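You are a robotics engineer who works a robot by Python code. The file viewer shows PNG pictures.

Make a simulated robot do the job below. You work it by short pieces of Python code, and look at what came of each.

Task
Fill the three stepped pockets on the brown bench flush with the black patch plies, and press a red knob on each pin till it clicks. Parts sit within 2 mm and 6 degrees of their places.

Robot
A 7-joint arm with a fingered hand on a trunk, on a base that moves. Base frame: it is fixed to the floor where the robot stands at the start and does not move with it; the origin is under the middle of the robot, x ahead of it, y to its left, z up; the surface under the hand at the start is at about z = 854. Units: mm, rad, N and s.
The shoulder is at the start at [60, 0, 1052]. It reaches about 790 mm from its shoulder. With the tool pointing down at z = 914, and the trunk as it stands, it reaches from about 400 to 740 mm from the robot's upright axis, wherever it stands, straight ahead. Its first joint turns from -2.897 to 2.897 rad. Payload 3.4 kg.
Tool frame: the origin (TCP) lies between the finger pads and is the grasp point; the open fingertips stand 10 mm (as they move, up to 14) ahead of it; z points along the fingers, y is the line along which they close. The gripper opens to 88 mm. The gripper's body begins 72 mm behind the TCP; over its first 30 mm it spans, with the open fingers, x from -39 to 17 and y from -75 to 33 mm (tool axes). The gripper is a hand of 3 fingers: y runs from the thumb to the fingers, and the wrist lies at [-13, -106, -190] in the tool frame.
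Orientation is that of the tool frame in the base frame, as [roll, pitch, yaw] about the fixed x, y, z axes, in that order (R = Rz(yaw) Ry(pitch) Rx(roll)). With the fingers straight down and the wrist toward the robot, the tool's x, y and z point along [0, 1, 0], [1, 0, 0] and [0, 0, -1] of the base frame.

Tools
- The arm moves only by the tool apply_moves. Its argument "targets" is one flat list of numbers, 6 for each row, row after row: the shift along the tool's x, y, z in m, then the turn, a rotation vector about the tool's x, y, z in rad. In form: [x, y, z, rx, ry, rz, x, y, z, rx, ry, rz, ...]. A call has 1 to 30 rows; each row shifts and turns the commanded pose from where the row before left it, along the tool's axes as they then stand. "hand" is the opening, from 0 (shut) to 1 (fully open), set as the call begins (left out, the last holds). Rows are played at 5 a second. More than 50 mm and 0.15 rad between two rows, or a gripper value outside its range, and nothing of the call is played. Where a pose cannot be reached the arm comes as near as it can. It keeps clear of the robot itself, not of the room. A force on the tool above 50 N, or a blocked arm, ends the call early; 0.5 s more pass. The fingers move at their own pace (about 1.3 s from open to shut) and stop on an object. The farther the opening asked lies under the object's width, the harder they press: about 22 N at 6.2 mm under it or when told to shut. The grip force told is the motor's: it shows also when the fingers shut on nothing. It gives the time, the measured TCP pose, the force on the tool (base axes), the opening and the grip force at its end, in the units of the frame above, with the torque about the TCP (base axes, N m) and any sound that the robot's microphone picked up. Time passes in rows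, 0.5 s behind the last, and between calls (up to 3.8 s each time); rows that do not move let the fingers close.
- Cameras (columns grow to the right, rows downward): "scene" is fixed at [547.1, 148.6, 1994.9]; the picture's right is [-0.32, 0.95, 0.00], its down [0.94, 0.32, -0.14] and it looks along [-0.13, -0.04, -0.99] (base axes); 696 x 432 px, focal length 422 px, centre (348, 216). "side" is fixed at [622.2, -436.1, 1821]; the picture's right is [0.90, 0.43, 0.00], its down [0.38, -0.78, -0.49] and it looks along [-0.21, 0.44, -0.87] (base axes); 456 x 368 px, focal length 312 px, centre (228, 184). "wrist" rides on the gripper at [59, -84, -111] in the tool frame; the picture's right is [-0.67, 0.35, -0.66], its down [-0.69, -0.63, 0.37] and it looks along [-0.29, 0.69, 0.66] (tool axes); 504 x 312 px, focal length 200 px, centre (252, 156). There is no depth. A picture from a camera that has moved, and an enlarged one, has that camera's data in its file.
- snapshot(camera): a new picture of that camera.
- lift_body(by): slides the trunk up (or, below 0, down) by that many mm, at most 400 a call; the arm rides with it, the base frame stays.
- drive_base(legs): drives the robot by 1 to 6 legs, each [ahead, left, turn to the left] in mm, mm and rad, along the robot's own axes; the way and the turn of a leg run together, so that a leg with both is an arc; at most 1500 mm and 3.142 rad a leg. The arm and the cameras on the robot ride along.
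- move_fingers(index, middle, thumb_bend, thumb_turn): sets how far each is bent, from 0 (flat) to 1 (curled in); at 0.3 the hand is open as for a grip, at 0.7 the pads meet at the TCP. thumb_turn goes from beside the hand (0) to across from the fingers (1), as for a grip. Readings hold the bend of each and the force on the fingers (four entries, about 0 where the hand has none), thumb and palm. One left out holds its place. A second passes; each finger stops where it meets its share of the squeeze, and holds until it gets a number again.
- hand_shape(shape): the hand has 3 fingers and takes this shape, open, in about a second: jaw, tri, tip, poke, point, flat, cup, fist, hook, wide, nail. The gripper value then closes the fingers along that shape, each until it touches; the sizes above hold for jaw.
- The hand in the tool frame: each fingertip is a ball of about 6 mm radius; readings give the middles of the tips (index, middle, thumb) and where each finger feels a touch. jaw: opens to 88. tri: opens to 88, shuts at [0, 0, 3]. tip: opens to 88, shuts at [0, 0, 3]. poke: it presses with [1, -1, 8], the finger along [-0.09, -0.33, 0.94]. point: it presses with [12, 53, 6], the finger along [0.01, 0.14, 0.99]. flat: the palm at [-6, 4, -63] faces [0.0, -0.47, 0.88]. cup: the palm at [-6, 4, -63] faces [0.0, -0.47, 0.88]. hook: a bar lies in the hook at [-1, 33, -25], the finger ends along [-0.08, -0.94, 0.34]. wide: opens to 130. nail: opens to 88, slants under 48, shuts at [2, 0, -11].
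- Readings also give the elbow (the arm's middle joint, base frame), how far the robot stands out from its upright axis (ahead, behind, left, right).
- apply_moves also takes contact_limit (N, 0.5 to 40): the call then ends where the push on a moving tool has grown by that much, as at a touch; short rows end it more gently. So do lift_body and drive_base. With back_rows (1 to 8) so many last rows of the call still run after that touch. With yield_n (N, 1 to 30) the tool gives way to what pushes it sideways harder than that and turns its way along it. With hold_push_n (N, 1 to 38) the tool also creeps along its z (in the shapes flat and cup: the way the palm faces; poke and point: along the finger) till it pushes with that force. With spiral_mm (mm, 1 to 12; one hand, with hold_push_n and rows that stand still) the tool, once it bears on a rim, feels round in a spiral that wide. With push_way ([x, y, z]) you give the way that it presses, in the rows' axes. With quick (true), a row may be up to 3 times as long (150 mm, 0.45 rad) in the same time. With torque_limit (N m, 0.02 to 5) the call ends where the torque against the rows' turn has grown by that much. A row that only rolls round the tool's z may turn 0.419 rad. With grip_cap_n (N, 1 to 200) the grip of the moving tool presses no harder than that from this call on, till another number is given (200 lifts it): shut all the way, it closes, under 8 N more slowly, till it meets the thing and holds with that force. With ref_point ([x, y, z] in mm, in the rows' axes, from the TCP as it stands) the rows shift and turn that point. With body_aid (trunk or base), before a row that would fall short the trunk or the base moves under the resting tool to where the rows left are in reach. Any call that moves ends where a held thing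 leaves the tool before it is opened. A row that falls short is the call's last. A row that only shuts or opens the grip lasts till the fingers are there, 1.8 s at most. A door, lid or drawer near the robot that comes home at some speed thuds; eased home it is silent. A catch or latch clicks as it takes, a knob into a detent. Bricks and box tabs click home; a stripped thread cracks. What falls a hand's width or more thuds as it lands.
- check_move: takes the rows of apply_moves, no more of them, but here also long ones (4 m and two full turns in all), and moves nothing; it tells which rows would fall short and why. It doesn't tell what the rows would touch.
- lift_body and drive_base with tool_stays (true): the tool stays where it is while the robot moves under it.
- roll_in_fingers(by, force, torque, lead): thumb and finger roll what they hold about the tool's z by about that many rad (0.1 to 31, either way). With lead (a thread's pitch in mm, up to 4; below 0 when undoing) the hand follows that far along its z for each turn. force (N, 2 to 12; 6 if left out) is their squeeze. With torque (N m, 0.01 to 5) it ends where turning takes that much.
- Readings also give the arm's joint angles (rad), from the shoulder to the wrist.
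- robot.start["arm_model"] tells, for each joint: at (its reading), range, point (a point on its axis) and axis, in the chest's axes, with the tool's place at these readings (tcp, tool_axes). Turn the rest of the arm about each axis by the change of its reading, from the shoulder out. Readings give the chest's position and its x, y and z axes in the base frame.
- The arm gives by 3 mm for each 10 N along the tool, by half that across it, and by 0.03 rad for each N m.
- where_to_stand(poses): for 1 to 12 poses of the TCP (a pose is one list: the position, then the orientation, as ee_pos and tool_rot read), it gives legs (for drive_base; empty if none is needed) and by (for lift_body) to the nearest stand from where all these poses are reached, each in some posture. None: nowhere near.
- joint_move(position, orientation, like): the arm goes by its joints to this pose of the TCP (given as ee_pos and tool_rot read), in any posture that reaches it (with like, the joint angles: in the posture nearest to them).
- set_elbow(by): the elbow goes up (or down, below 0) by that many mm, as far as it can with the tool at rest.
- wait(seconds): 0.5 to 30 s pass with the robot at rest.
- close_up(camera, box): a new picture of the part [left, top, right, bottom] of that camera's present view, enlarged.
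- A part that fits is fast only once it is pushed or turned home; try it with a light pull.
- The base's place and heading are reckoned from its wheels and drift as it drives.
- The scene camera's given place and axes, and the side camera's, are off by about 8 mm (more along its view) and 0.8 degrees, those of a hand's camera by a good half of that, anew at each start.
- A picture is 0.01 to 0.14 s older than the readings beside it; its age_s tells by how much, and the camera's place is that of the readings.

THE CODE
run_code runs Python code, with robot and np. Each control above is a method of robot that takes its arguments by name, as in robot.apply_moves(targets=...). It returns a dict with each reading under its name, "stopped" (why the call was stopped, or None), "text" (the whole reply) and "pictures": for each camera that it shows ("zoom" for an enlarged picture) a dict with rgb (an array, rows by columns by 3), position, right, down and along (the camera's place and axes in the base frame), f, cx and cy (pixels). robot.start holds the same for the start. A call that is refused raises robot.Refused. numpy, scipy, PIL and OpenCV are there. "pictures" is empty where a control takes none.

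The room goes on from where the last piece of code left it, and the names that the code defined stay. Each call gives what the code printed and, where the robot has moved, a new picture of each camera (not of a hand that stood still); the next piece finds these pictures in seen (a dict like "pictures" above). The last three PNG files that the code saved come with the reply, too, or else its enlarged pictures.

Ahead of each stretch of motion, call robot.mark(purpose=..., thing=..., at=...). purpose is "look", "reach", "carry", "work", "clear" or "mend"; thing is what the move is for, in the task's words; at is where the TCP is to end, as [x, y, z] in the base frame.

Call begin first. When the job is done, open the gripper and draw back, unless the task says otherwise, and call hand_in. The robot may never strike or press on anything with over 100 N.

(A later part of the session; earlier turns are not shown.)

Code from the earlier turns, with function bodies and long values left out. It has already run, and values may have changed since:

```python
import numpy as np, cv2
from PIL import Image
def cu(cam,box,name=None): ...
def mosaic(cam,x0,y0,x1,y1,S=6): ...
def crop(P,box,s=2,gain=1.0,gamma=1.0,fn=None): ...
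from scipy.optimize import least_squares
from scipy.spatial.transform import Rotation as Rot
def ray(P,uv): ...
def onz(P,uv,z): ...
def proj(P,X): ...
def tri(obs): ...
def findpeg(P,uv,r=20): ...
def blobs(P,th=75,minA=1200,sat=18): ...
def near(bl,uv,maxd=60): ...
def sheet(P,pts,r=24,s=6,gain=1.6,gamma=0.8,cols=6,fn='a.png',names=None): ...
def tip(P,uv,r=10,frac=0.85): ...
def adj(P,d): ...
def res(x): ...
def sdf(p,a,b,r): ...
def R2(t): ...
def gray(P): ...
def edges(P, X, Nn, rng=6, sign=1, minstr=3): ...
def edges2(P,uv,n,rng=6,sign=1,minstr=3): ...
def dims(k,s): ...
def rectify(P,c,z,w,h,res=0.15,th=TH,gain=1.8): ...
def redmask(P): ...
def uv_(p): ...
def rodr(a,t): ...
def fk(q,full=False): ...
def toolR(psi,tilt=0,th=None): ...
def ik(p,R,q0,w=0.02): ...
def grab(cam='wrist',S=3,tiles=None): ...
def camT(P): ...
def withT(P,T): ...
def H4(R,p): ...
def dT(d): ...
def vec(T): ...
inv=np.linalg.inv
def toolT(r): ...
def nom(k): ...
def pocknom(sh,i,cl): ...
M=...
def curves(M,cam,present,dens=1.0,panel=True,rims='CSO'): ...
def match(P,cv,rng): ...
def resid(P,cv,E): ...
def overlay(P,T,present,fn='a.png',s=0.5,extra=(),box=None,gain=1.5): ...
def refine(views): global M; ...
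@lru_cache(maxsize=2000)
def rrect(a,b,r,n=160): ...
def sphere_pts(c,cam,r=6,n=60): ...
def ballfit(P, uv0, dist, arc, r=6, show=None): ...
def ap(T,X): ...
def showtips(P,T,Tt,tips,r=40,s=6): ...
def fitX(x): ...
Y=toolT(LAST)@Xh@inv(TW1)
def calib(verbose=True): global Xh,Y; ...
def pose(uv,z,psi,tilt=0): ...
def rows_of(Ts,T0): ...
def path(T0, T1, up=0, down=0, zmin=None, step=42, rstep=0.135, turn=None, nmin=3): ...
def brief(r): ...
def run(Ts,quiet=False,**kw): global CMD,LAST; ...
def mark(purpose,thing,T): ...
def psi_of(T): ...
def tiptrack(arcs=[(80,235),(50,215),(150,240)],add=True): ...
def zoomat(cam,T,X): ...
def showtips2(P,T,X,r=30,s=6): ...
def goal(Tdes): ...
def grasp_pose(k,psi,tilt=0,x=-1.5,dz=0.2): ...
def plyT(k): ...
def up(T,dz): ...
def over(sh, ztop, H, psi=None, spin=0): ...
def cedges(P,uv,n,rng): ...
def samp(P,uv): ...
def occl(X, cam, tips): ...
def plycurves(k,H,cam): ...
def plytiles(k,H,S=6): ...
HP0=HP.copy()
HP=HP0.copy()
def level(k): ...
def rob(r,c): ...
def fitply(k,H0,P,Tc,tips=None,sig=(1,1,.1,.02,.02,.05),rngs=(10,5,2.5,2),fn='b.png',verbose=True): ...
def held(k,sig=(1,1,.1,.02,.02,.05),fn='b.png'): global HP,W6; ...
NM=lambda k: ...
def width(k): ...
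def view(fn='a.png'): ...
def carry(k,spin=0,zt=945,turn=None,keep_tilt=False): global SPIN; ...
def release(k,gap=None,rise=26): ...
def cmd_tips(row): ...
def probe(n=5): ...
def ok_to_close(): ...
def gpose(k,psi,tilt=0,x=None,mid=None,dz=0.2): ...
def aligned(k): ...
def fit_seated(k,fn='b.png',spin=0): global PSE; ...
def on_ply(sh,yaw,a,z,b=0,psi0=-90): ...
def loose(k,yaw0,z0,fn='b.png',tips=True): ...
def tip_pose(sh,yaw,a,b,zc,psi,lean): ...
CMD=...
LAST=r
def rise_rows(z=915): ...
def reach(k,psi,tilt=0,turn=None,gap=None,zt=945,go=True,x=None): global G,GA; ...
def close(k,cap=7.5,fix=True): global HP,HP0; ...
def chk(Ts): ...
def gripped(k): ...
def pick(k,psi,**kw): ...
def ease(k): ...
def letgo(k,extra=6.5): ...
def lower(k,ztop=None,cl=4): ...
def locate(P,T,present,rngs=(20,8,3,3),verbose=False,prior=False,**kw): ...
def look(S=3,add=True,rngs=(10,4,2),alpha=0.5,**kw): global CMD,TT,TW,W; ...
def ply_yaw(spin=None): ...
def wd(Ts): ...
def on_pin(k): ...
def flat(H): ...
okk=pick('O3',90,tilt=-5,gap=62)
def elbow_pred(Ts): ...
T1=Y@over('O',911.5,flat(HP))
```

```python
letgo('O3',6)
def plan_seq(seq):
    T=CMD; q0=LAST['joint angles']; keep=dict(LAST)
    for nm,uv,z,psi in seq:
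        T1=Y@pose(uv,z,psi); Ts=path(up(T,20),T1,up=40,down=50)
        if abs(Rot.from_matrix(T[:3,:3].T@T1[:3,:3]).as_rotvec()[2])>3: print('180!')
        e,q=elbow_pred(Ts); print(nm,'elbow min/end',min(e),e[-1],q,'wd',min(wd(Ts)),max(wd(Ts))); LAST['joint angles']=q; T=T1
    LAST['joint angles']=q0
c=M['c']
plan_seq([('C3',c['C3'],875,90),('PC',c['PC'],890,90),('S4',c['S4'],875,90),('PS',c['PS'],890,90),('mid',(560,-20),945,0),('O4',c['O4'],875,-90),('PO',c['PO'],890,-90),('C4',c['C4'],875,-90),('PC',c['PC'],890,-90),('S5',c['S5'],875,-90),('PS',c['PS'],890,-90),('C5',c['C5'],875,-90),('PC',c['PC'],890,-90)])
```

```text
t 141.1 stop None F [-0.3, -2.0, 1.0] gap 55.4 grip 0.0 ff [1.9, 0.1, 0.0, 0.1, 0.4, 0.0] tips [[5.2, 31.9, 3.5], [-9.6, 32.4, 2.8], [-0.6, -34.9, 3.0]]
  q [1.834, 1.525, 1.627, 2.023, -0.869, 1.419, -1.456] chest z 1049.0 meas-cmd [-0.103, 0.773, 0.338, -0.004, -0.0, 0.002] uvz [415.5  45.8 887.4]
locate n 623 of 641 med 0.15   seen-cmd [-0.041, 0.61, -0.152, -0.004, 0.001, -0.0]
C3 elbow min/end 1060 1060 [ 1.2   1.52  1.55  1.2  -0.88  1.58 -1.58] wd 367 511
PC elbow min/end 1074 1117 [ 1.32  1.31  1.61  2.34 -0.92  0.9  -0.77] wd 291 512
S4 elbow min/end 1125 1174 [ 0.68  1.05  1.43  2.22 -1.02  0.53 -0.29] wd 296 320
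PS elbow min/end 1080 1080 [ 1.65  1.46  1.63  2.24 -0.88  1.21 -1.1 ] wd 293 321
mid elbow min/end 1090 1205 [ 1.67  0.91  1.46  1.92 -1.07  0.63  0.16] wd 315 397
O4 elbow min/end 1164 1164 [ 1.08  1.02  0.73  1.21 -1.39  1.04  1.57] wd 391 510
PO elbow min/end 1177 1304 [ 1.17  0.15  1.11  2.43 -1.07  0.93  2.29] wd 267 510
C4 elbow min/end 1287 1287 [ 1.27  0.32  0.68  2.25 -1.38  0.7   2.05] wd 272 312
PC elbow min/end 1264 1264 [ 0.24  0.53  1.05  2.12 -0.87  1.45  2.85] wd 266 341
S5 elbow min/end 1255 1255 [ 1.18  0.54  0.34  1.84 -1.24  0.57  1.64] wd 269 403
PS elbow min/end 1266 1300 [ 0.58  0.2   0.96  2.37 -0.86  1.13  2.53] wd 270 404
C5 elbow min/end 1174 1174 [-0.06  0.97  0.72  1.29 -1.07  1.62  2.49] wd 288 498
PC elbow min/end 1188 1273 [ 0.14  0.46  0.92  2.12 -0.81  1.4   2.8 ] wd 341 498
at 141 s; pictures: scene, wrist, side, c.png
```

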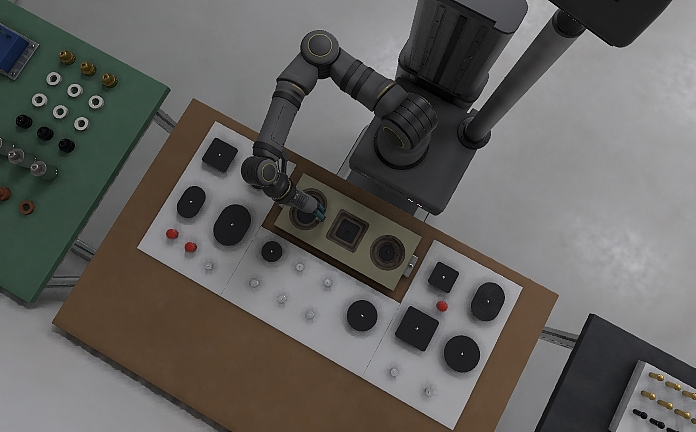

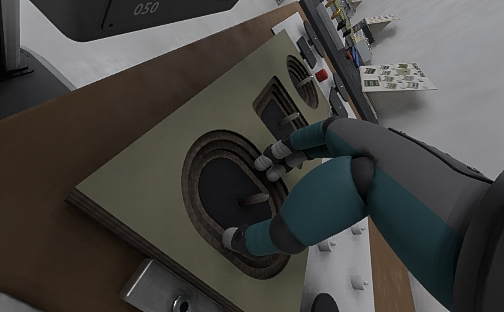

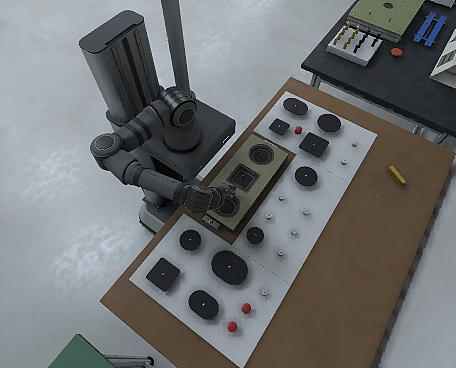

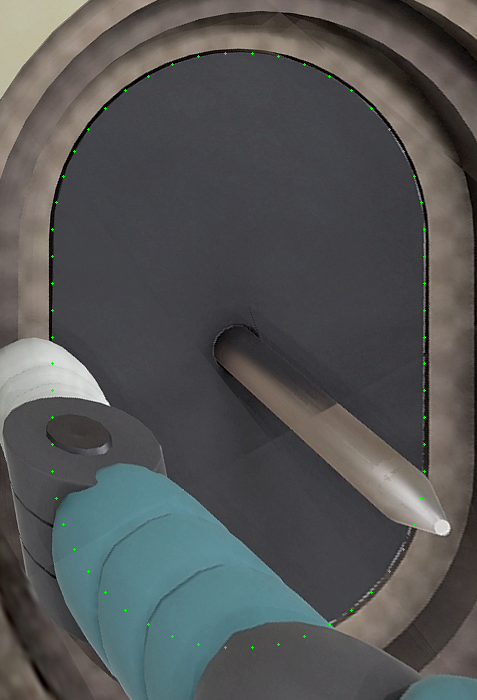

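```python
if pick('C3',90) and carry('C3') and aligned('C3') and lower('C3') and on_pin('C3'): letgo('C3',4)
```

```text
10 rows: every row is in reach
t 144.5 stop None F [-0.5, -1.0, -0.4] gap 69.0 grip 0.1 ff [0.1, 0.0, 0.0, 0.0, 0.1, 0.0] tips [[4.2, 39.6, 3.1], [-9.5, 39.6, 3.1], [0.0, -41.3, 2.9]]
  q [1.196, 1.536, 1.557, 1.203, -0.888, 1.576, -1.576] chest z 1053.7 meas-cmd [-0.055, -0.019, 0.322, 0.0, 0.002, 0.001] uvz [560.5  13.9 875.2]
locate n 451 of 452 med 0.15   seen-cmd [-0.066, 0.446, 0.065, 0.0, -0.0, 0.0]
off grasp [-0.093  0.501 -0.005  0.    -0.     0.   ] tips z [872.5 872.5 872.7]
t 146.2 stop None F [-0.6, 0.9, -0.3] gap 50.0 grip 7.6 ff [5.0, 2.4, 0.0, 0.1, 6.8, 0.1] tips [[4.8, 28.7, 3.3], [-9.1, 29.9, 3.1], [0.5, -32.9, 2.0]]
  q [1.194, 1.536, 1.557, 1.201, -0.888, 1.574, -1.576] chest z 1053.7 meas-cmd [-1.27, -0.448, -0.111, 0.0, 0.002, 0.001] uvz [561.8  13.7 875.7]
locate n 418 of 427 med 0.15   seen-cmd [-0.468, 0.474, 0.32, 0.0, 0.0, 0.0]
HP [-0.97 -1.25  0.77] touch [[4.1, 25.3, 3.9], [-8.1, 25.7, 3.1], [-0.7, -29.3, 2.1]]
ply n [130, 55, 21] inl 151 shift [ 0.894  0.189 -0.411 -0.006  0.    -0.   ] edge -0.02
ply in table: off pin [ 146.08 -269.93] top z 874.11 yaw -0.0 tilt [0.   0.36] touch [[4.1, 25.3, 3.9], [-8.1, 25.7, 3.1], [-0.7, -29.3, 2.1]]
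13 rows: every row is in reach
t 149.3 stop None F [0.8, -0.6, 0.1] gap 49.2 grip 7.9 ff [4.6, 2.3, 0.0, 0.1, 6.8, 0.0] tips [[4.8, 28.7, 3.3], [-9.1, 29.9, 3.1], [-0.2, -33.7, 2.2]]
  q [1.33, 1.292, 1.674, 2.325, -0.869, 0.941, -0.754] chest z 1052.7 meas-cmd [0.168, -0.47, -0.277, 0.0, 0.002, 0.0] uvz [414.8 284.1 913. ]
locate n 300 of 307 med 0.18   seen-cmd [-0.075, 0.779, -0.102, 0.001, 0.0, 0.001]
ply n [133, 53, 26] inl 187 shift [ 0.648 -0.003 -0.272  0.003  0.005 -0.   ] edge 0.47
ply in table: off pin [0.77 0.85] top z 911.37 yaw -0.04 tilt [0.29 0.22] touch [[3.8, 25.6, 3.0], [-8.0, 26.0, 2.8], [0.3, -28.8, 1.7]]
t 151.0 stop None F [0.5, 0.0, -0.7] gap 49.1 grip 7.2 ff [4.7, 2.6, 0.0, 0.0, 7.0, 0.0] tips [[4.8, 28.7, 3.3], [-9.1, 29.9, 3.1], [-0.2, -33.7, 2.2]]
  q [1.321, 1.3, 1.592, 2.34, -0.918, 0.887, -0.773] chest z 1052.7 meas-cmd [0.765, 0.204, -0.891, 0.0, 0.002, 0.001] uvz [413.5 284.8 888.7]
locate n 284 of 288 med 0.18   seen-cmd [0.061, 0.23, -1.014, 0.0, 0.0, 0.0]
ply n [138, 53, 24] inl 176 shift [ 0.169  0.108  0.125  0.006 -0.003 -0.   ] edge 0.41
ply in table: off pin [0.16 0.35] top z 887.51 yaw -0.03 tilt [ 0.12 -0.13] touch [[3.7, 26.1, 3.2], [-8.9, 27.1, 3.6], [1.0, -29.2, 1.9]]
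tips z above ply level [13.1 13.3 14.2]
t 152.4 stop None F [1.1, -0.8, 0.8] gap 58.9 grip 0.0 ff [1.1, 0.1, 0.0, 0.0, 0.0, 0.1] tips [[4.3, 35.5, 4.4], [-10.1, 36.7, 2.7], [0.4, -36.9, 1.8]]
  q [1.321, 1.3, 1.592, 2.34, -0.918, 0.887, -0.773] chest z 1052.7 meas-cmd [0.765, 0.204, -0.891, 0.0, 0.0, 0.001] uvz [413.6 284.8 888.7]
locate n 277 of 285 med 0.18   seen-cmd [0.024, 0.241, -1.036, 0.001, 0.0, 0.001]
at 152 s; pictures: scene, wrist, side, a.png, b.png, c.png
```

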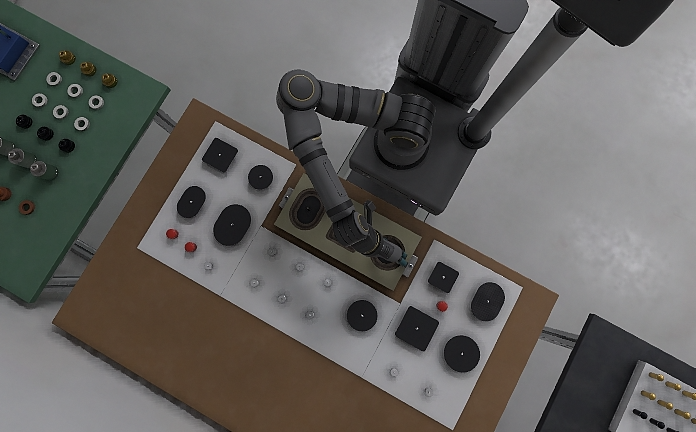

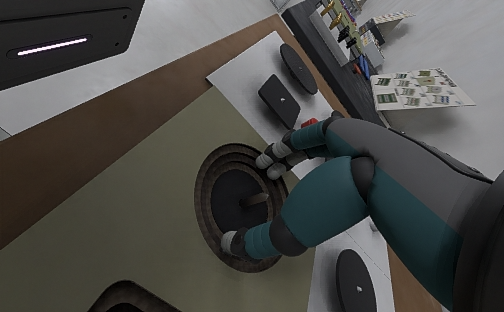

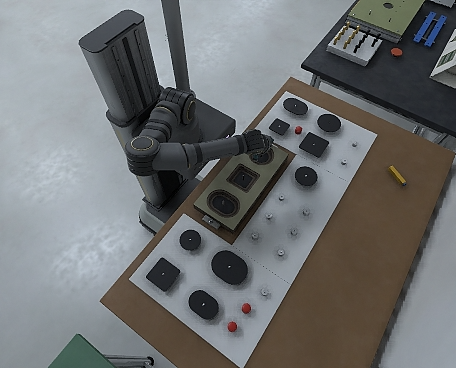

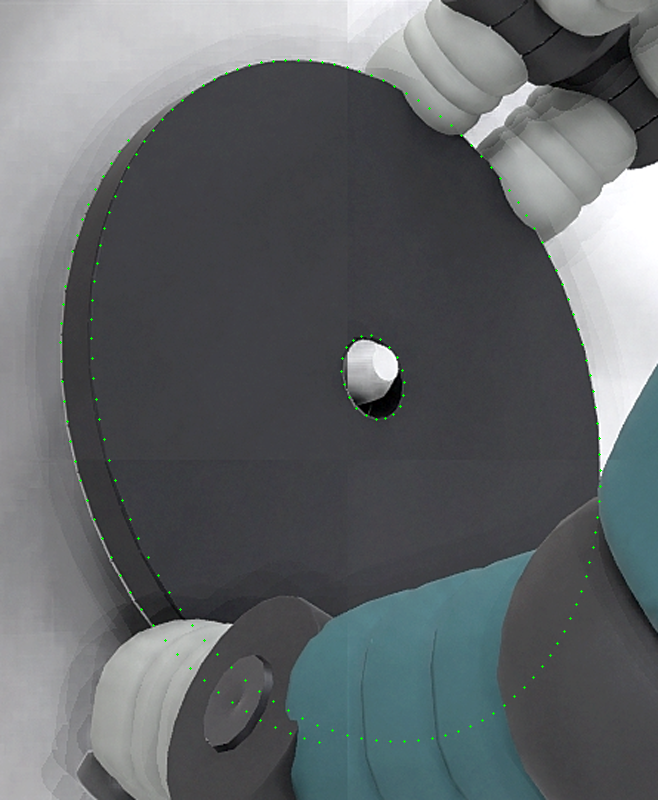

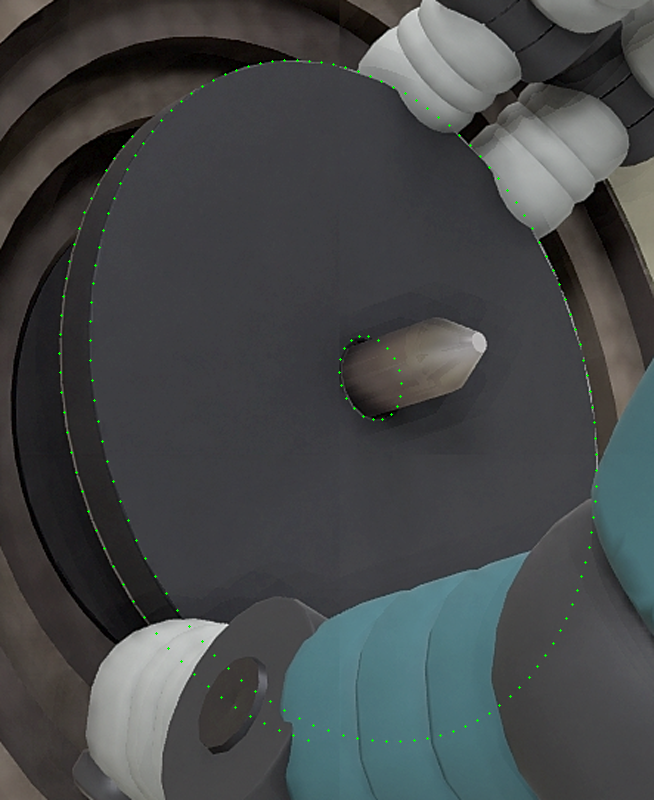

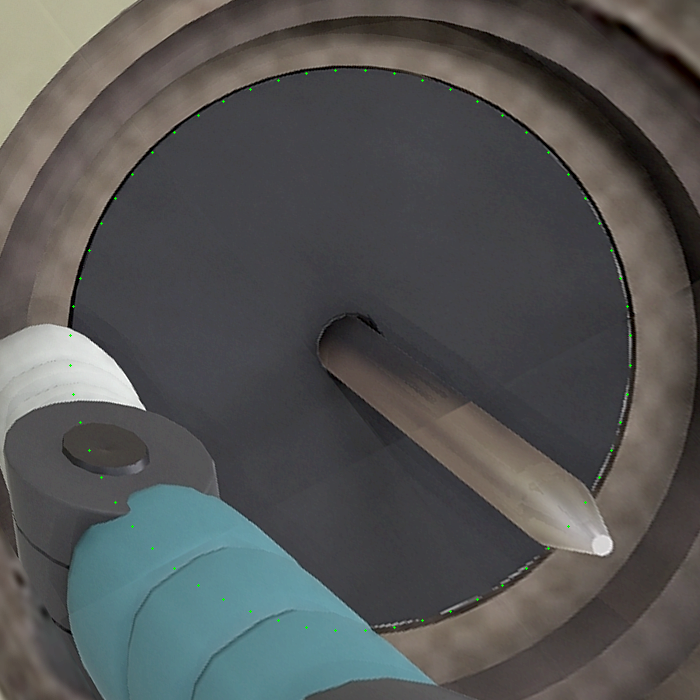

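```python
if pick('S4',90) and carry('S4') and aligned('S4') and lower('S4') and on_pin('S4'): ease('S4')
```

```text
10 rows: every row is in reach
t 155.9 stop None F [0.3, 0.4, 0.3] gap 77.2 grip 0.1 ff [0.1, 0.1, 0.1, 0.1, 0.0, 0.0] tips [[4.8, 43.6, 3.0], [-9.5, 44.2, 2.9], [0.0, -44.6, 1.9]]
  q [0.67, 1.033, 1.417, 2.218, -1.002, 0.513, -0.3] chest z 1052.1 meas-cmd [-0.497, -0.107, -0.357, 0.0, -0.0, 0.001] uvz [401.3 443.8 875.9]
locate n 100 of 100 med 0.17   seen-cmd [0.383, 0.867, -0.291, 0.001, 0.0, 0.001]
off grasp [ 0.472  0.894 -0.301  0.001  0.     0.001] tips z [872.8 872.9 874. ]
t 157.4 stop None F [-0.2, -1.2, 0.8] gap 61.6 grip 7.5 ff [2.9, 2.3, 0.0, 0.0, 6.8, 0.1] tips [[5.5, 35.8, 3.6], [-8.4, 36.1, 2.3], [0.5, -35.7, 3.3]]
  q [0.672, 1.033, 1.417, 2.218, -1.002, 0.515, -0.302] chest z 1052.1 meas-cmd [-0.768, -1.034, -0.211, 0.001, 0.002, 0.001] uvz [401.3 443.4 875.9]
locate n 89 of 91 med 0.16   seen-cmd [0.015, -0.55, 0.16, -0.001, -0.001, -0.001]
HP [-1.29 -0.41  1.05] touch [[4.4, 31.5, 3.6], [-9.1, 32.1, 2.7], [-0.4, -31.2, 3.0]]
ply n [119, 77, 22] inl 186 shift [ 0.146  0.503 -0.051 -0.012 -0.011 -0.013] edge 0.39
ply in table: off pin [-14.87 280.43] top z 874.47 yaw -0.74 tilt [-0.6   0.68] touch [[4.4, 31.5, 3.6], [-9.1, 32.1, 2.7], [-0.4, -31.2, 3.0]]
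12 rows: every row is in reach
t 160.4 stop None F [-0.1, -0.1, -0.4] gap 60.9 grip 7.4 ff [3.5, 2.9, 0.0, 0.0, 6.5, 0.0] tips [[4.5, 36.0, 2.5], [-8.7, 37.2, 3.7], [0.5, -35.7, 3.3]]
  q [1.642, 1.429, 1.691, 2.22, -0.819, 1.253, -1.1] chest z 1050.1 meas-cmd [-0.387, -1.074, -0.515, -0.001, 0.001, 0.002] uvz [415.8 162.3 913.1]
locate n 314 of 323 med 0.13   seen-cmd [0.008, -0.297, -0.755, -0.0, -0.0, 0.002]
ply n [109, 69, 23] inl 180 shift [ 0.141  0.133  0.022  0.     0.034 -0.003] edge 0.47
ply in table: off pin [ 0.12 -0.13] top z 912.3 yaw -0.27 tilt [1.36 0.65] touch [[4.6, 32.8, 3.4], [-9.5, 31.6, 3.6], [-0.4, -31.4, 2.7]]
t 161.9 stop None F [-1.1, -0.8, -0.2] gap 60.9 grip 7.5 ff [3.3, 2.7, 0.0, 0.1, 6.8, 0.1] tips [[4.5, 36.0, 2.5], [-8.7, 37.2, 3.7], [0.5, -35.7, 3.3]]
  q [1.637, 1.445, 1.627, 2.229, -0.86, 1.218, -1.126] chest z 1050.1 meas-cmd [-0.276, 0.179, -0.137, -0.003, 0.001, -0.002] uvz [415.5 163.5 891.9]
locate n 329 of 337 med 0.13   seen-cmd [-0.273, 0.233, -0.058, -0.001, 0.0, -0.002]
ply n [118, 75, 23] inl 168 shift [-0.265 -0.068  0.076  0.008  0.007  0.004] edge 0.17
ply in table: off pin [0.01 0.18] top z 890.86 yaw 0.31 tilt [1.78 0.2 ] touch [[5.1, 32.4, 2.1], [-8.8, 32.0, 3.7], [0.1, -31.5, 3.6]]
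tips z above ply level [13.  11.8 12.1]
t 162.8 stop None F [-1.4, 0.0, -0.2] gap 61.3 grip 2.6 ff [0.8, 1.7, 0.0, 0.0, 2.7, 0.0] tips [[5.2, 37.0, 3.8], [-8.6, 36.4, 3.4], [0.3, -36.9, 2.9]]
  q [1.635, 1.445, 1.625, 2.227, -0.862, 1.218, -1.126] chest z 1050.1 meas-cmd [-0.362, 0.292, 0.163, -0.001, 0.001, -0.004] uvz [415.6 163.6 891.6]
locate n 329 of 342 med 0.13   seen-cmd [-0.36, 0.346, 0.291, 0.0, 0.0, -0.004]
ply n [124, 77, 17] inl 191 shift [-0.185 -0.37   0.162 -0.008 -0.011 -0.002] edge 0.13
ply in table: off pin [-0.09 -0.08] top z 890.68 yaw 0.32 tilt [1.15 0.69] touch [[4.1, 31.6, 2.9], [-7.9, 31.5, 3.7], [-0.3, -32.1, 3.2]]
at 163 s; pictures: scene, wrist, side, a.png, b.png
```

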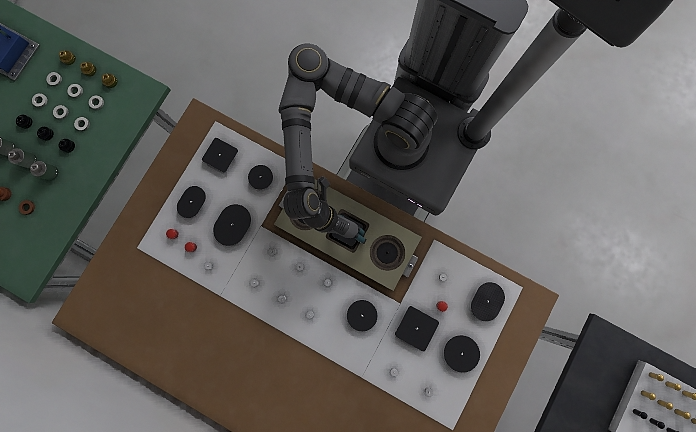

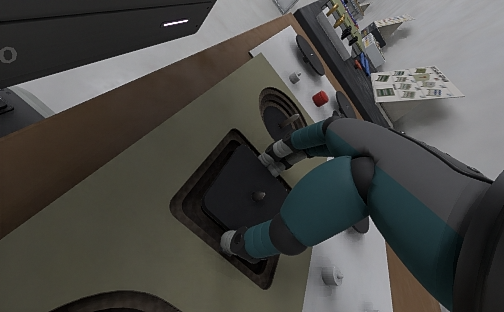

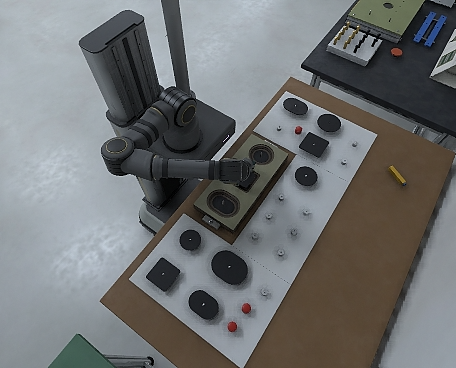

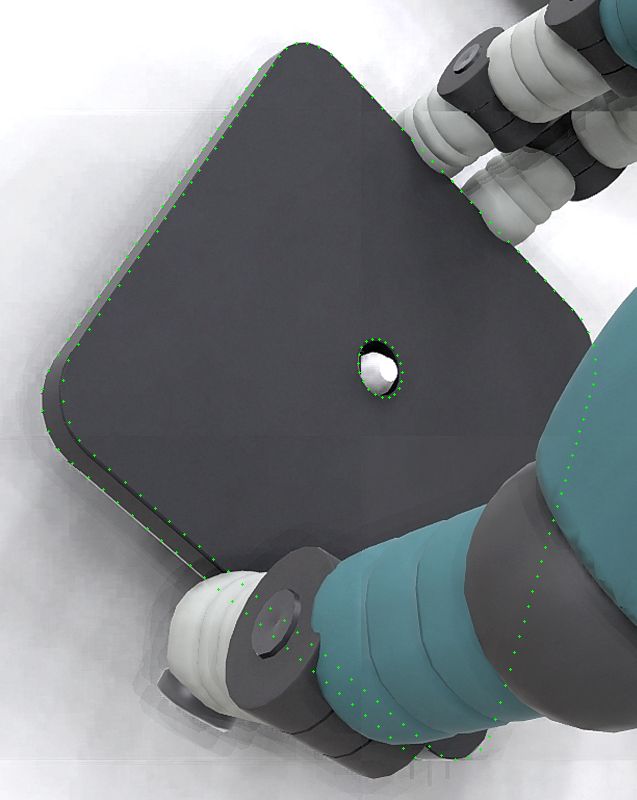

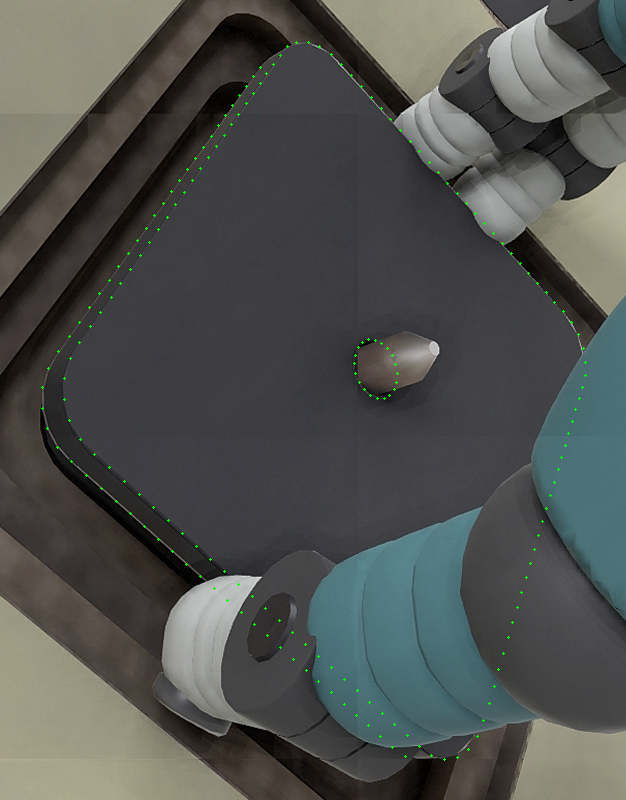

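```python
TK=3.6
def fitply(k,H0,P,Tc,tips=None,sig=(1,1,.1,.02,.02,.05),rngs=(10,5,2.5,2),fn='b.png',verbose=True):
    Q=withT(P,Tc); H=H0.copy(); cam=Tc[:3,3]; sig=np.array(sig,float); t_=TK
    if k[0] in 'CK': sig[5]=1e-4
    def cur(H,t_): return [(X*[1,1,t_/4],N,nm) for X,N,nm in plycurves(k,H,cam)]
    for rng in rngs:
        E=[]
        for X,N,nm in cur(H,t_):
            Xw=ap(H,X); Nw=N@H[:3,:3].T; Tw=np.cross(H[:3,2],Nw)
            uv=proj(Q,Xw); t=proj(Q,Xw+.1*Tw)-uv; t/=np.linalg.norm(t,axis=1)[:,None]; n=np.c_[t[:,1],-t[:,0]]; n*=np.sign(((proj(Q,Xw+.1*Nw)-uv)*n).sum(1))[:,None]
            e,ok=cedges(Q,uv,n,rng)
            ok&=(uv>8).all(1)&(uv[:,0]<P['rgb'].shape[1]-8)&(uv[:,1]<P['rgb'].shape[0]-8)
            if tips is not None: ok&=~occl(Xw,cam,tips)
            col=samp(Q,e-3*n); ok&=(col[:,1]<col[:,0]*1.15+3)&(col.mean(1)<125)
            E.append((X[ok]/[1,1,t_],e[ok],n[ok],nm))
        c=max(.7,rng/5)
        def rs(d):
            Hn=H@dT(d[:6]); return np.concatenate([rob(((proj(Q,ap(Hn,X*[1,1,TK+d[7]]))-e)*n).sum(1)+d[6],c)*0.5 for X,e,n,nm in E if len(X)]+[vec(inv(H0)@Hn)/sig,[d[6]/0.7,d[7]/0.3]])
        so=least_squares(rs,np.zeros(8),x_scale=[1,1,1,.03,.03,.03,1,1]); H=H@dT(so.x[:6]); t_=TK+so.x[7]
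    if verbose: print('ply n',[len(e[0]) for e in E],'inl',(np.abs(so.fun[:-8])<.35).sum(),'shift',vec(inv(H0)@H).round(3).tolist(),'edge',so.x[6].round(2),'t',round(t_,2))
    if fn:
        allp=proj(Q,np.vstack([ap(H,X) for X,_,_ in cur(H,t_)])); lo=np.maximum(allp.min(0)-40,0).astype(int); hi=np.minimum(allp.max(0)+40,P['rgb'].shape[1::-1]).astype(int)
        s=min(3,900/(hi-lo).max()); im=crop(P,[*lo,*hi],s,1.9,0.8).copy()
        for u,v in (allp[::3]-lo+.5)*s-.5: cv2.circle(im,(int(round(u)),int(round(v))),1,(0,255,0),-1)
        Image.fromarray(im).save(fn)
    return H
held('S4',sig=(1,1,.6,.03,.03,.05)); held('S4',sig=(1,1,.6,.03,.03,.05))
```

```text
ply n [123, 76, 21] inl 191 shift [-0.029, -0.189, 0.28, -0.005, -0.001, -0.002] edge 0.32 t 4.14
ply in table: off pin [-0.11 -0.26] top z 890.97 yaw 0.21 tilt [1.06 0.96] touch [[4.1, 31.6, 2.9], [-7.9, 31.5, 3.7], [-0.3, -32.1, 3.2]]
ply n [121, 76, 17] inl 190 shift [-0.081, -0.219, 0.284, -0.004, -0.001, -0.001] edge 0.39 t 4.11
ply in table: off pin [-0.18 -0.48] top z 891.26 yaw 0.15 tilt [1.03 1.17] touch [[4.1, 31.6, 2.9], [-7.9, 31.5, 3.7], [-0.3, -32.1, 3.2]]
at 163 s; pictures: b.png
```

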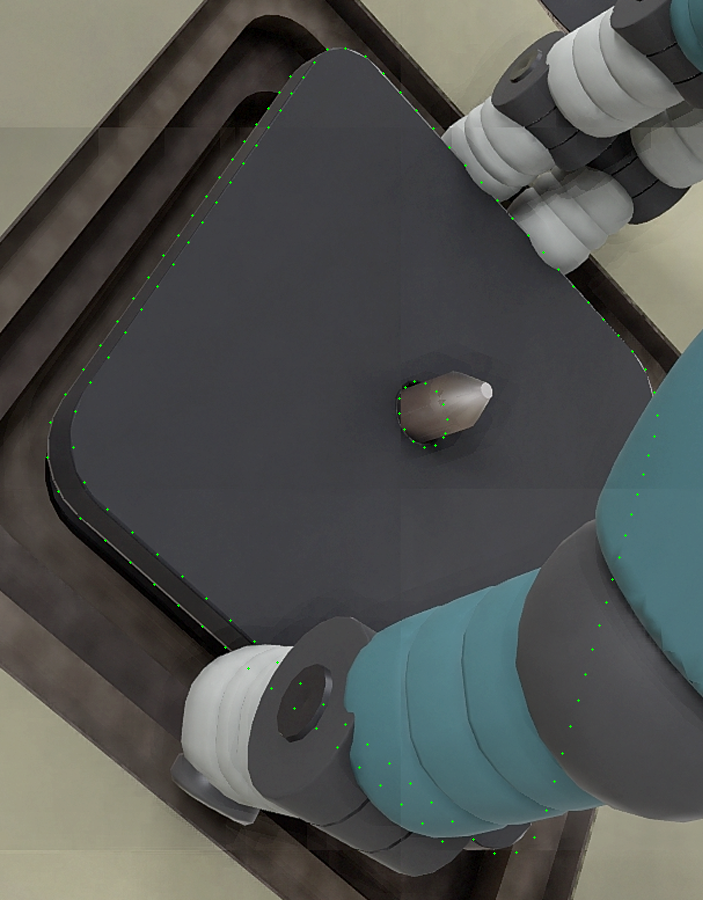

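```python
TK=4.0; letgo('S4',6.5); y=loose('S4',0,level('S4'),fn=None)
```

```text
t 164.3 stop None F [0.3, 1.1, 1.5] gap 72.2 grip 0.0 ff [0.9, 0.5, 0.0, 0.0, 2.6, 0.1] tips [[5.7, 39.0, 3.6], [-9.6, 39.8, 3.9], [-0.3, -39.6, 3.3]]
  q [1.635, 1.443, 1.627, 2.229, -0.86, 1.218, -1.126] chest z 1050.1 meas-cmd [0.006, 0.744, 0.063, -0.001, 0.001, -0.004] uvz [415.2 164.  891.7]
locate n 332 of 345 med 0.11   seen-cmd [-0.3, 0.841, -0.237, 0.0, -0.0, -0.004]
ply n [154, 0, 15] inl 152 shift [-0.448, -0.245, 0.316, 0.014, -0.002, 0.001] edge 0.93 t 4.0
loose ply [-0.45 -0.24  0.32] yaw 0.07 tilt [-0.11 -0.81]
at 164 s; pictures: scene, wrist, side, c.png
```

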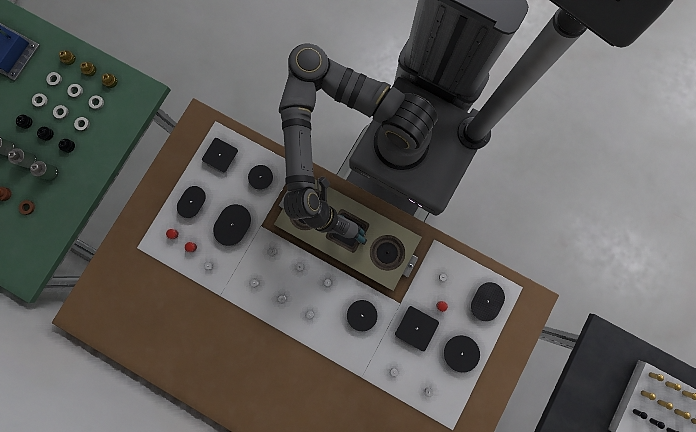

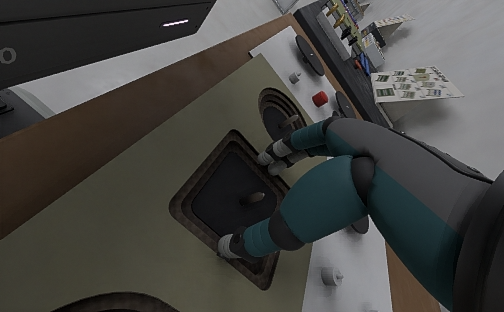

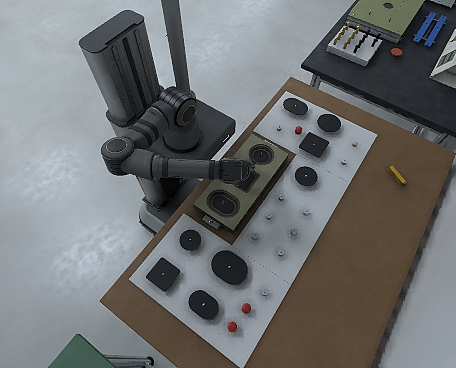

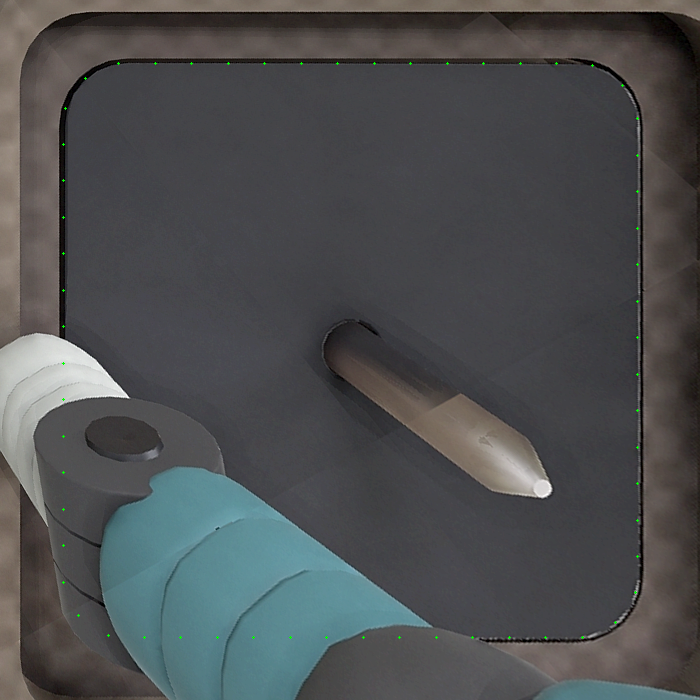

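```python
_path=path
def path(T0,T1,up=0,down=0,zmin=None,step=42,rstep=0.145,turn=None,nmin=3): return _path(T0,T1,up,down,zmin,step,rstep,turn,nmin)
def preview(k,psi,turn=None,zt=950):
    T1=Y@gpose(k,psi); Ts=rise_rows(); T0=Ts[-1] if Ts else CMD
    Ts+=path(T0,up(T1,24),up=zt+4-915,down=zt-899,turn=turn)+[up(T1,12),up(T1,4),T1]
    print(len(Ts),wd(Ts)); print([int(psi_of(inv(Y)@T)) for T in Ts]); print(elbow_pred(Ts))
preview('O4',-90,1)
```

```text
29 [318, 320, 318, 316, 318, 320, 322, 324, 327, 330, 334, 338, 343, 349, 356, 365, 375, 388, 402, 419, 438, 458, 480, 501, 511, 514, 514, 513, 513]
[91, 91, 88, 82, 74, 66, 58, 49, 41, 33, 25, 16, 8, 0, -7, -15, -24, -32, -40, -48, -57, -65, -73, -81, -87, -90, -90, -90, -90]
([1087, 1092, 1096, 1102, 1108, 1113, 1119, 1126, 1135, 1145, 1156, 1170, 1185, 1201, 1217, 1231, 1242, 1247, 1248, 1243, 1235, 1223, 1208, 1189, 1176, 1171, 1166, 1163, 1161], array([ 1.07,  1.03,  0.73,  1.18, -1.39,  1.04,  1.56]))
at 164 s; pictures: none, as the robot has not moved
```

```python
if pick('O4',-90,turn=1,zt=955) and carry('O4') and aligned('O4') and lower('O4') and on_pin('O4'): ease('O4')
```

```text
27 rows: every row is in reach
t 171.2 stop None F [-0.5, -0.7, 0.4] gap 74.8 grip 0.0 ff [0.0, 0.1, 0.1, 0.0, 0.1, 0.1] tips [[5.2, 43.5, 3.7], [-8.8, 43.0, 2.9], [0.1, -44.2, 2.6]]
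  q [1.051, 1.026, 0.695, 1.18, -1.361, 1.026, 1.559] chest z 1050.4 meas-cmd [1.085, 0.398, 0.407, 0.004, -0.002, 0.002] uvz [ 554.2 -248.   875.2]
locate n 65 of 65 med 0.11   seen-cmd [0.867, 1.035, 0.994, 0.003, -0.001, 0.002]
off grasp [ 7.790e-01  1.065e+00  1.016e+00  3.000e-03 -1.000e-03  2.000e-03] tips z [870.7 871.5 872.1]
t 172.9 stop None F [-0.7, 0.1, 0.1] gap 57.1 grip 7.5 ff [3.8, 3.1, 0.0, 0.0, 6.8, 0.0] tips [[4.4, 34.3, 4.0], [-8.5, 33.9, 3.1], [0.7, -36.0, 1.7]]
  q [1.054, 1.021, 0.696, 1.187, -1.361, 1.026, 1.562] chest z 1050.4 meas-cmd [0.692, -0.388, 1.022, 0.002, -0.002, 0.001] uvz [ 553.5 -246.9  874.8]
locate n 50 of 59 med 0.21   seen-cmd [0.985, 0.152, 0.967, 0.001, -0.003, -0.001]
HP [-1.7  -0.34  0.38] touch [[5.1, 30.5, 3.6], [-9.2, 30.1, 2.8], [0.4, -31.7, 1.5]]
ply n [113, 47, 31] inl 178 shift [0.276, 0.248, 0.079, 0.011, -0.009, -0.01] edge 0.66 t 3.78
ply in table: off pin [ 135.54 -290.37] top z 874.6 yaw -0.6 tilt [-0.51 -0.65] touch [[5.1, 30.5, 3.6], [-9.2, 30.1, 2.8], [0.4, -31.7, 1.5]]
13 rows: every row is in reach
t 176.1 stop None F [0.5, -0.3, 0.7] gap 57.2 grip 7.6 ff [3.7, 3.1, 0.1, 0.0, 7.0, 0.0] tips [[5.2, 34.3, 3.2], [-10.4, 33.5, 4.2], [0.7, -36.0, 1.7]]
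  q [1.213, 0.049, 1.134, 2.41, -0.944, 0.899, 2.149] chest z 1052.1 meas-cmd [0.533, -0.75, 0.084, -0.002, -0.004, 0.001] uvz [418.8  43.7 911.7]
locate n 292 of 292 med 0.13   seen-cmd [-0.315, -0.332, 0.177, -0.003, -0.005, 0.0]
ply n [121, 52, 37] inl 181 shift [0.296, 0.569, 0.206, 0.002, -0.023, -0.005] edge 0.66 t 4.11
ply in table: off pin [-0.04  0.89] top z 911.55 yaw -0.33 tilt [-1.73 -0.43] touch [[5.1, 30.4, 2.8], [-9.0, 30.6, 3.1], [0.6, -32.2, 1.8]]
t 177.5 stop None F [-0.6, -0.2, 0.1] gap 57.2 grip 7.2 ff [4.1, 3.4, 0.0, 0.1, 7.3, 0.1] tips [[5.2, 34.3, 3.2], [-10.3, 33.6, 2.8], [0.7, -36.0, 1.7]]
  q [1.236, 0.19, 1.168, 2.429, -1.115, 0.944, 2.297] chest z 1052.0 meas-cmd [-0.887, 0.062, -0.13, 0.001, 0.002, -0.001] uvz [417.1  42.3 891.9]
locate n 271 of 278 med 0.13   seen-cmd [-0.469, -0.358, -0.334, 0.001, 0.001, 0.0]
ply n [124, 52, 25] inl 178 shift [0.268, -0.066, 0.239, -0.006, 0.011, 0.005] edge 0.5 t 4.2
ply in table: off pin [-0.2   0.29] top z 892.29 yaw 0.25 tilt [-1.47 -0.33] touch [[4.1, 30.0, 2.9], [-10.4, 29.8, 2.3], [-0.3, -32.1, 1.7]]
tips z above ply level [12.5 12.9 14.1]
t 178.4 stop None F [-1.0, -0.9, 0.1] gap 57.2 grip 2.4 ff [1.7, 1.8, 0.0, 0.0, 3.3, 0.0] tips [[5.2, 34.3, 3.2], [-9.0, 34.3, 3.7], [-0.3, -37.4, 2.0]]
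  q [1.232, 0.197, 1.164, 2.426, -1.121, 0.948, 2.3] chest z 1052.0 meas-cmd [0.952, 0.201, 0.168, 0.001, 0.004, -0.003] uvz [418.9  42.2 891.6]
locate n 273 of 276 med 0.13   seen-cmd [0.247, -0.216, 0.082, 0.0, 0.002, -0.001]
ply n [130, 54, 29] inl 188 shift [-0.226, 0.138, 0.353, 0.001, 0.021, 0.004] edge 0.47 t 4.18
ply in table: off pin [0.28 0.29] top z 892.22 yaw 0.55 tilt [-0.31 -0.35] touch [[5.1, 30.0, 2.8], [-8.9, 29.9, 2.4], [0.0, -32.2, 2.0]]
at 178 s; pictures: scene, wrist, side, a.png, b.png
```

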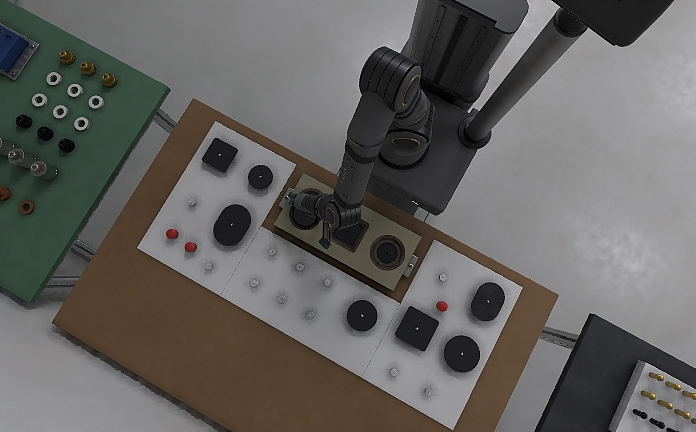

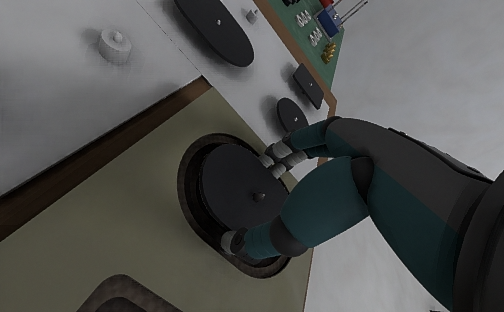

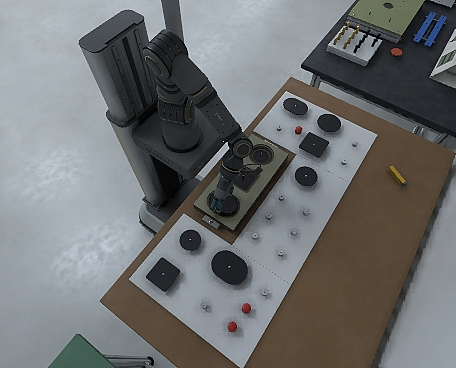

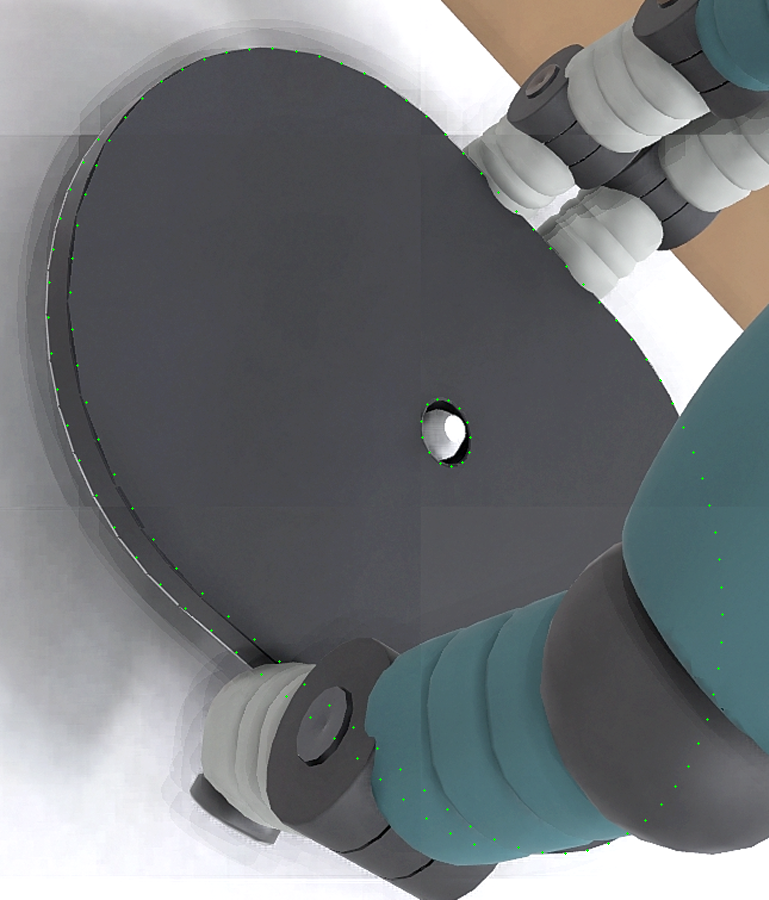

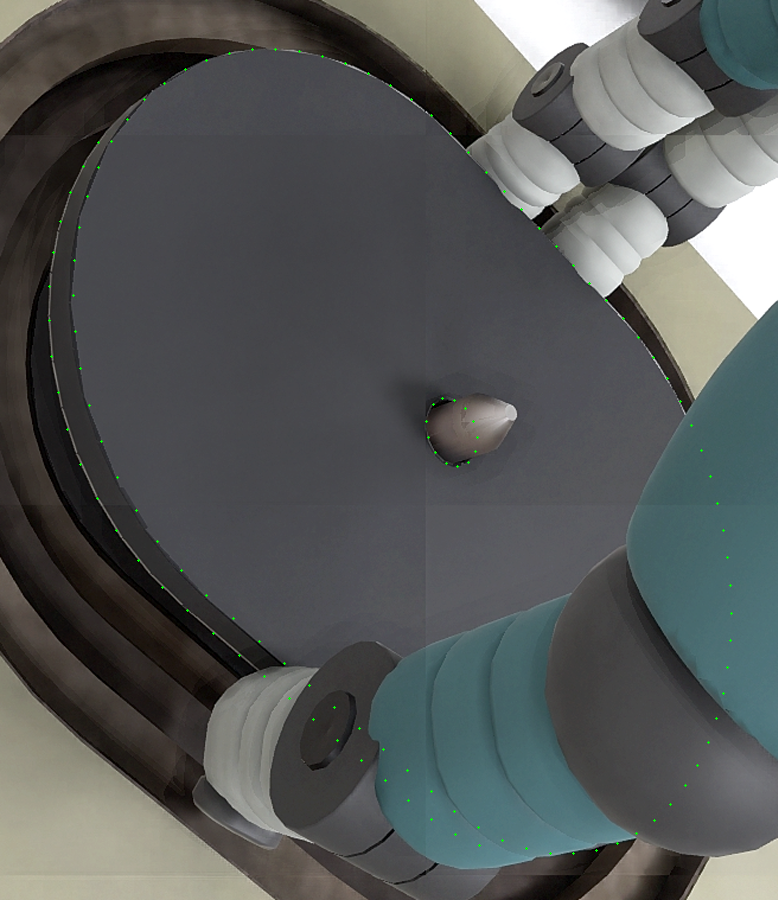

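```python
letgo('O4',6.5)
```

```text
t 180.1 stop None F [-0.2, -1.0, 2.5] gap 68.4 grip 0.0 ff [1.3, 0.4, 0.0, 0.1, 3.0, 0.0] tips [[5.1, 38.9, 3.2], [-8.5, 40.2, 3.1], [0.5, -39.3, 2.2]]
  q [1.234, 0.194, 1.166, 2.426, -1.117, 0.946, 2.295] chest z 1052.0 meas-cmd [1.178, 0.371, -0.332, 0.001, 0.004, 0.0] uvz [419.2  42.  892.1]
locate n 271 of 275 med 0.12   seen-cmd [0.487, 0.006, -0.453, 0.002, 0.002, -0.0]
at 180 s; pictures: scene, wrist, side, c.png
```

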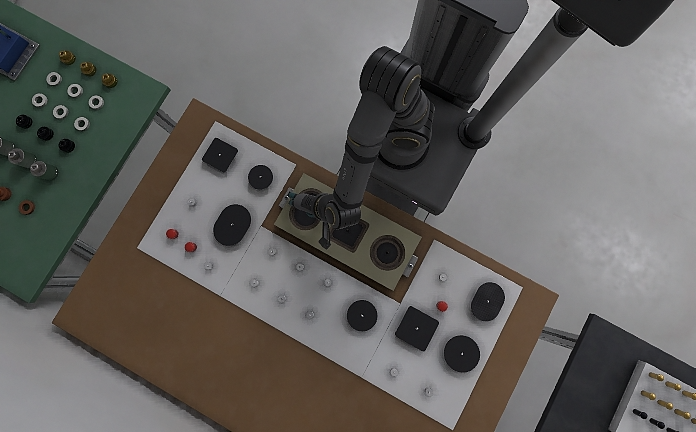

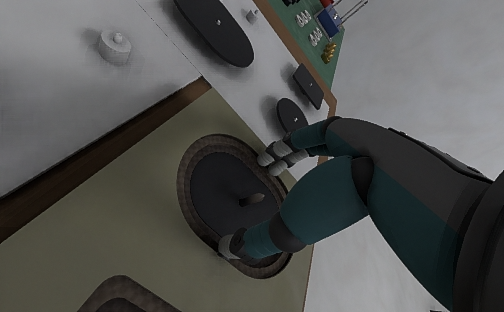

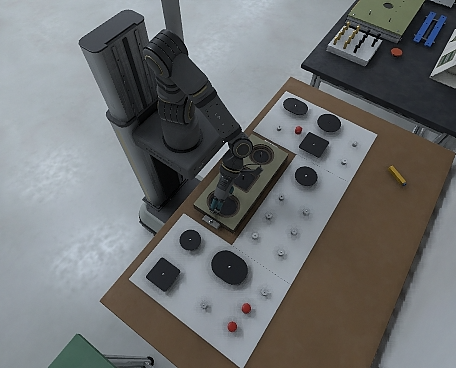

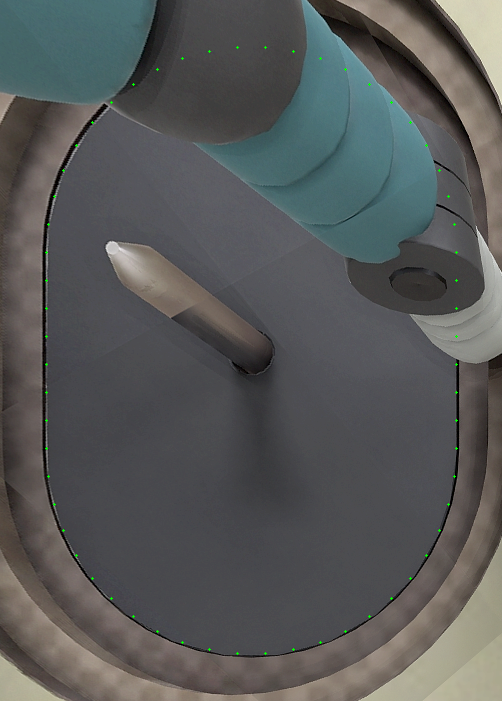

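```python
if pick('C4',-90) and carry('C4',spin=15) and aligned('C4') and lower('C4') and on_pin('C4'): letgo('C4',3.5)
```

```text
10 rows: every row is in reach
t 183.4 stop None F [-0.8, 0.9, 0.5] gap 80.3 grip 0.1 ff [0.0, 0.0, 0.0, 0.0, 0.0, 0.0] tips [[5.0, 46.5, 3.1], [-8.8, 46.0, 2.4], [-0.7, -46.8, 2.1]]
  q [1.398, 0.387, 0.819, 2.238, -1.443, 0.766, 2.07] chest z 1051.2 meas-cmd [-0.104, 0.007, -0.03, -0.0, 0.001, -0.0] uvz [ 403.2 -117.3  875.6]
locate n 76 of 76 med 0.19   seen-cmd [-0.112, 0.596, 0.101, -0.001, 0.002, -0.0]
off grasp [-0.1    0.61   0.092 -0.001  0.002 -0.   ] tips z [872.5 873.1 873.3]
t 184.7 stop None F [0.3, 1.3, 0.8] gap 69.5 grip 7.5 ff [2.3, 2.7, 0.1, 0.1, 5.9, 0.1] tips [[4.8, 39.4, 4.7], [-8.8, 36.7, 3.3], [0.5, -38.2, 2.2]]
  q [1.398, 0.387, 0.82, 2.238, -1.442, 0.766, 2.072] chest z 1051.2 meas-cmd [-0.288, -1.164, 0.419, 0.0, 0.002, -0.0] uvz [ 402.9 -116.4  875.1]
locate n 61 of 62 med 0.21   seen-cmd [-0.31, -1.065, 0.035, 0.001, 0.004, 0.003]
HP [-1.15  0.26  0.97] touch [[4.1, 33.3, 1.5], [-8.3, 32.7, 3.3], [0.4, -33.0, 2.5]]
ply n [121, 48, 30] inl 187 shift [-0.08, -0.143, 0.09, 0.01, -0.003, -0.0] edge 0.72 t 3.74
ply in table: off pin [ -15.11 -400.43] top z 874.61 yaw -0.0 tilt [-0.16 -0.6 ] touch [[4.1, 33.3, 1.5], [-8.3, 32.7, 3.3], [0.4, -33.0, 2.5]]
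at 185 s; pictures: scene, wrist, side, a.png
```

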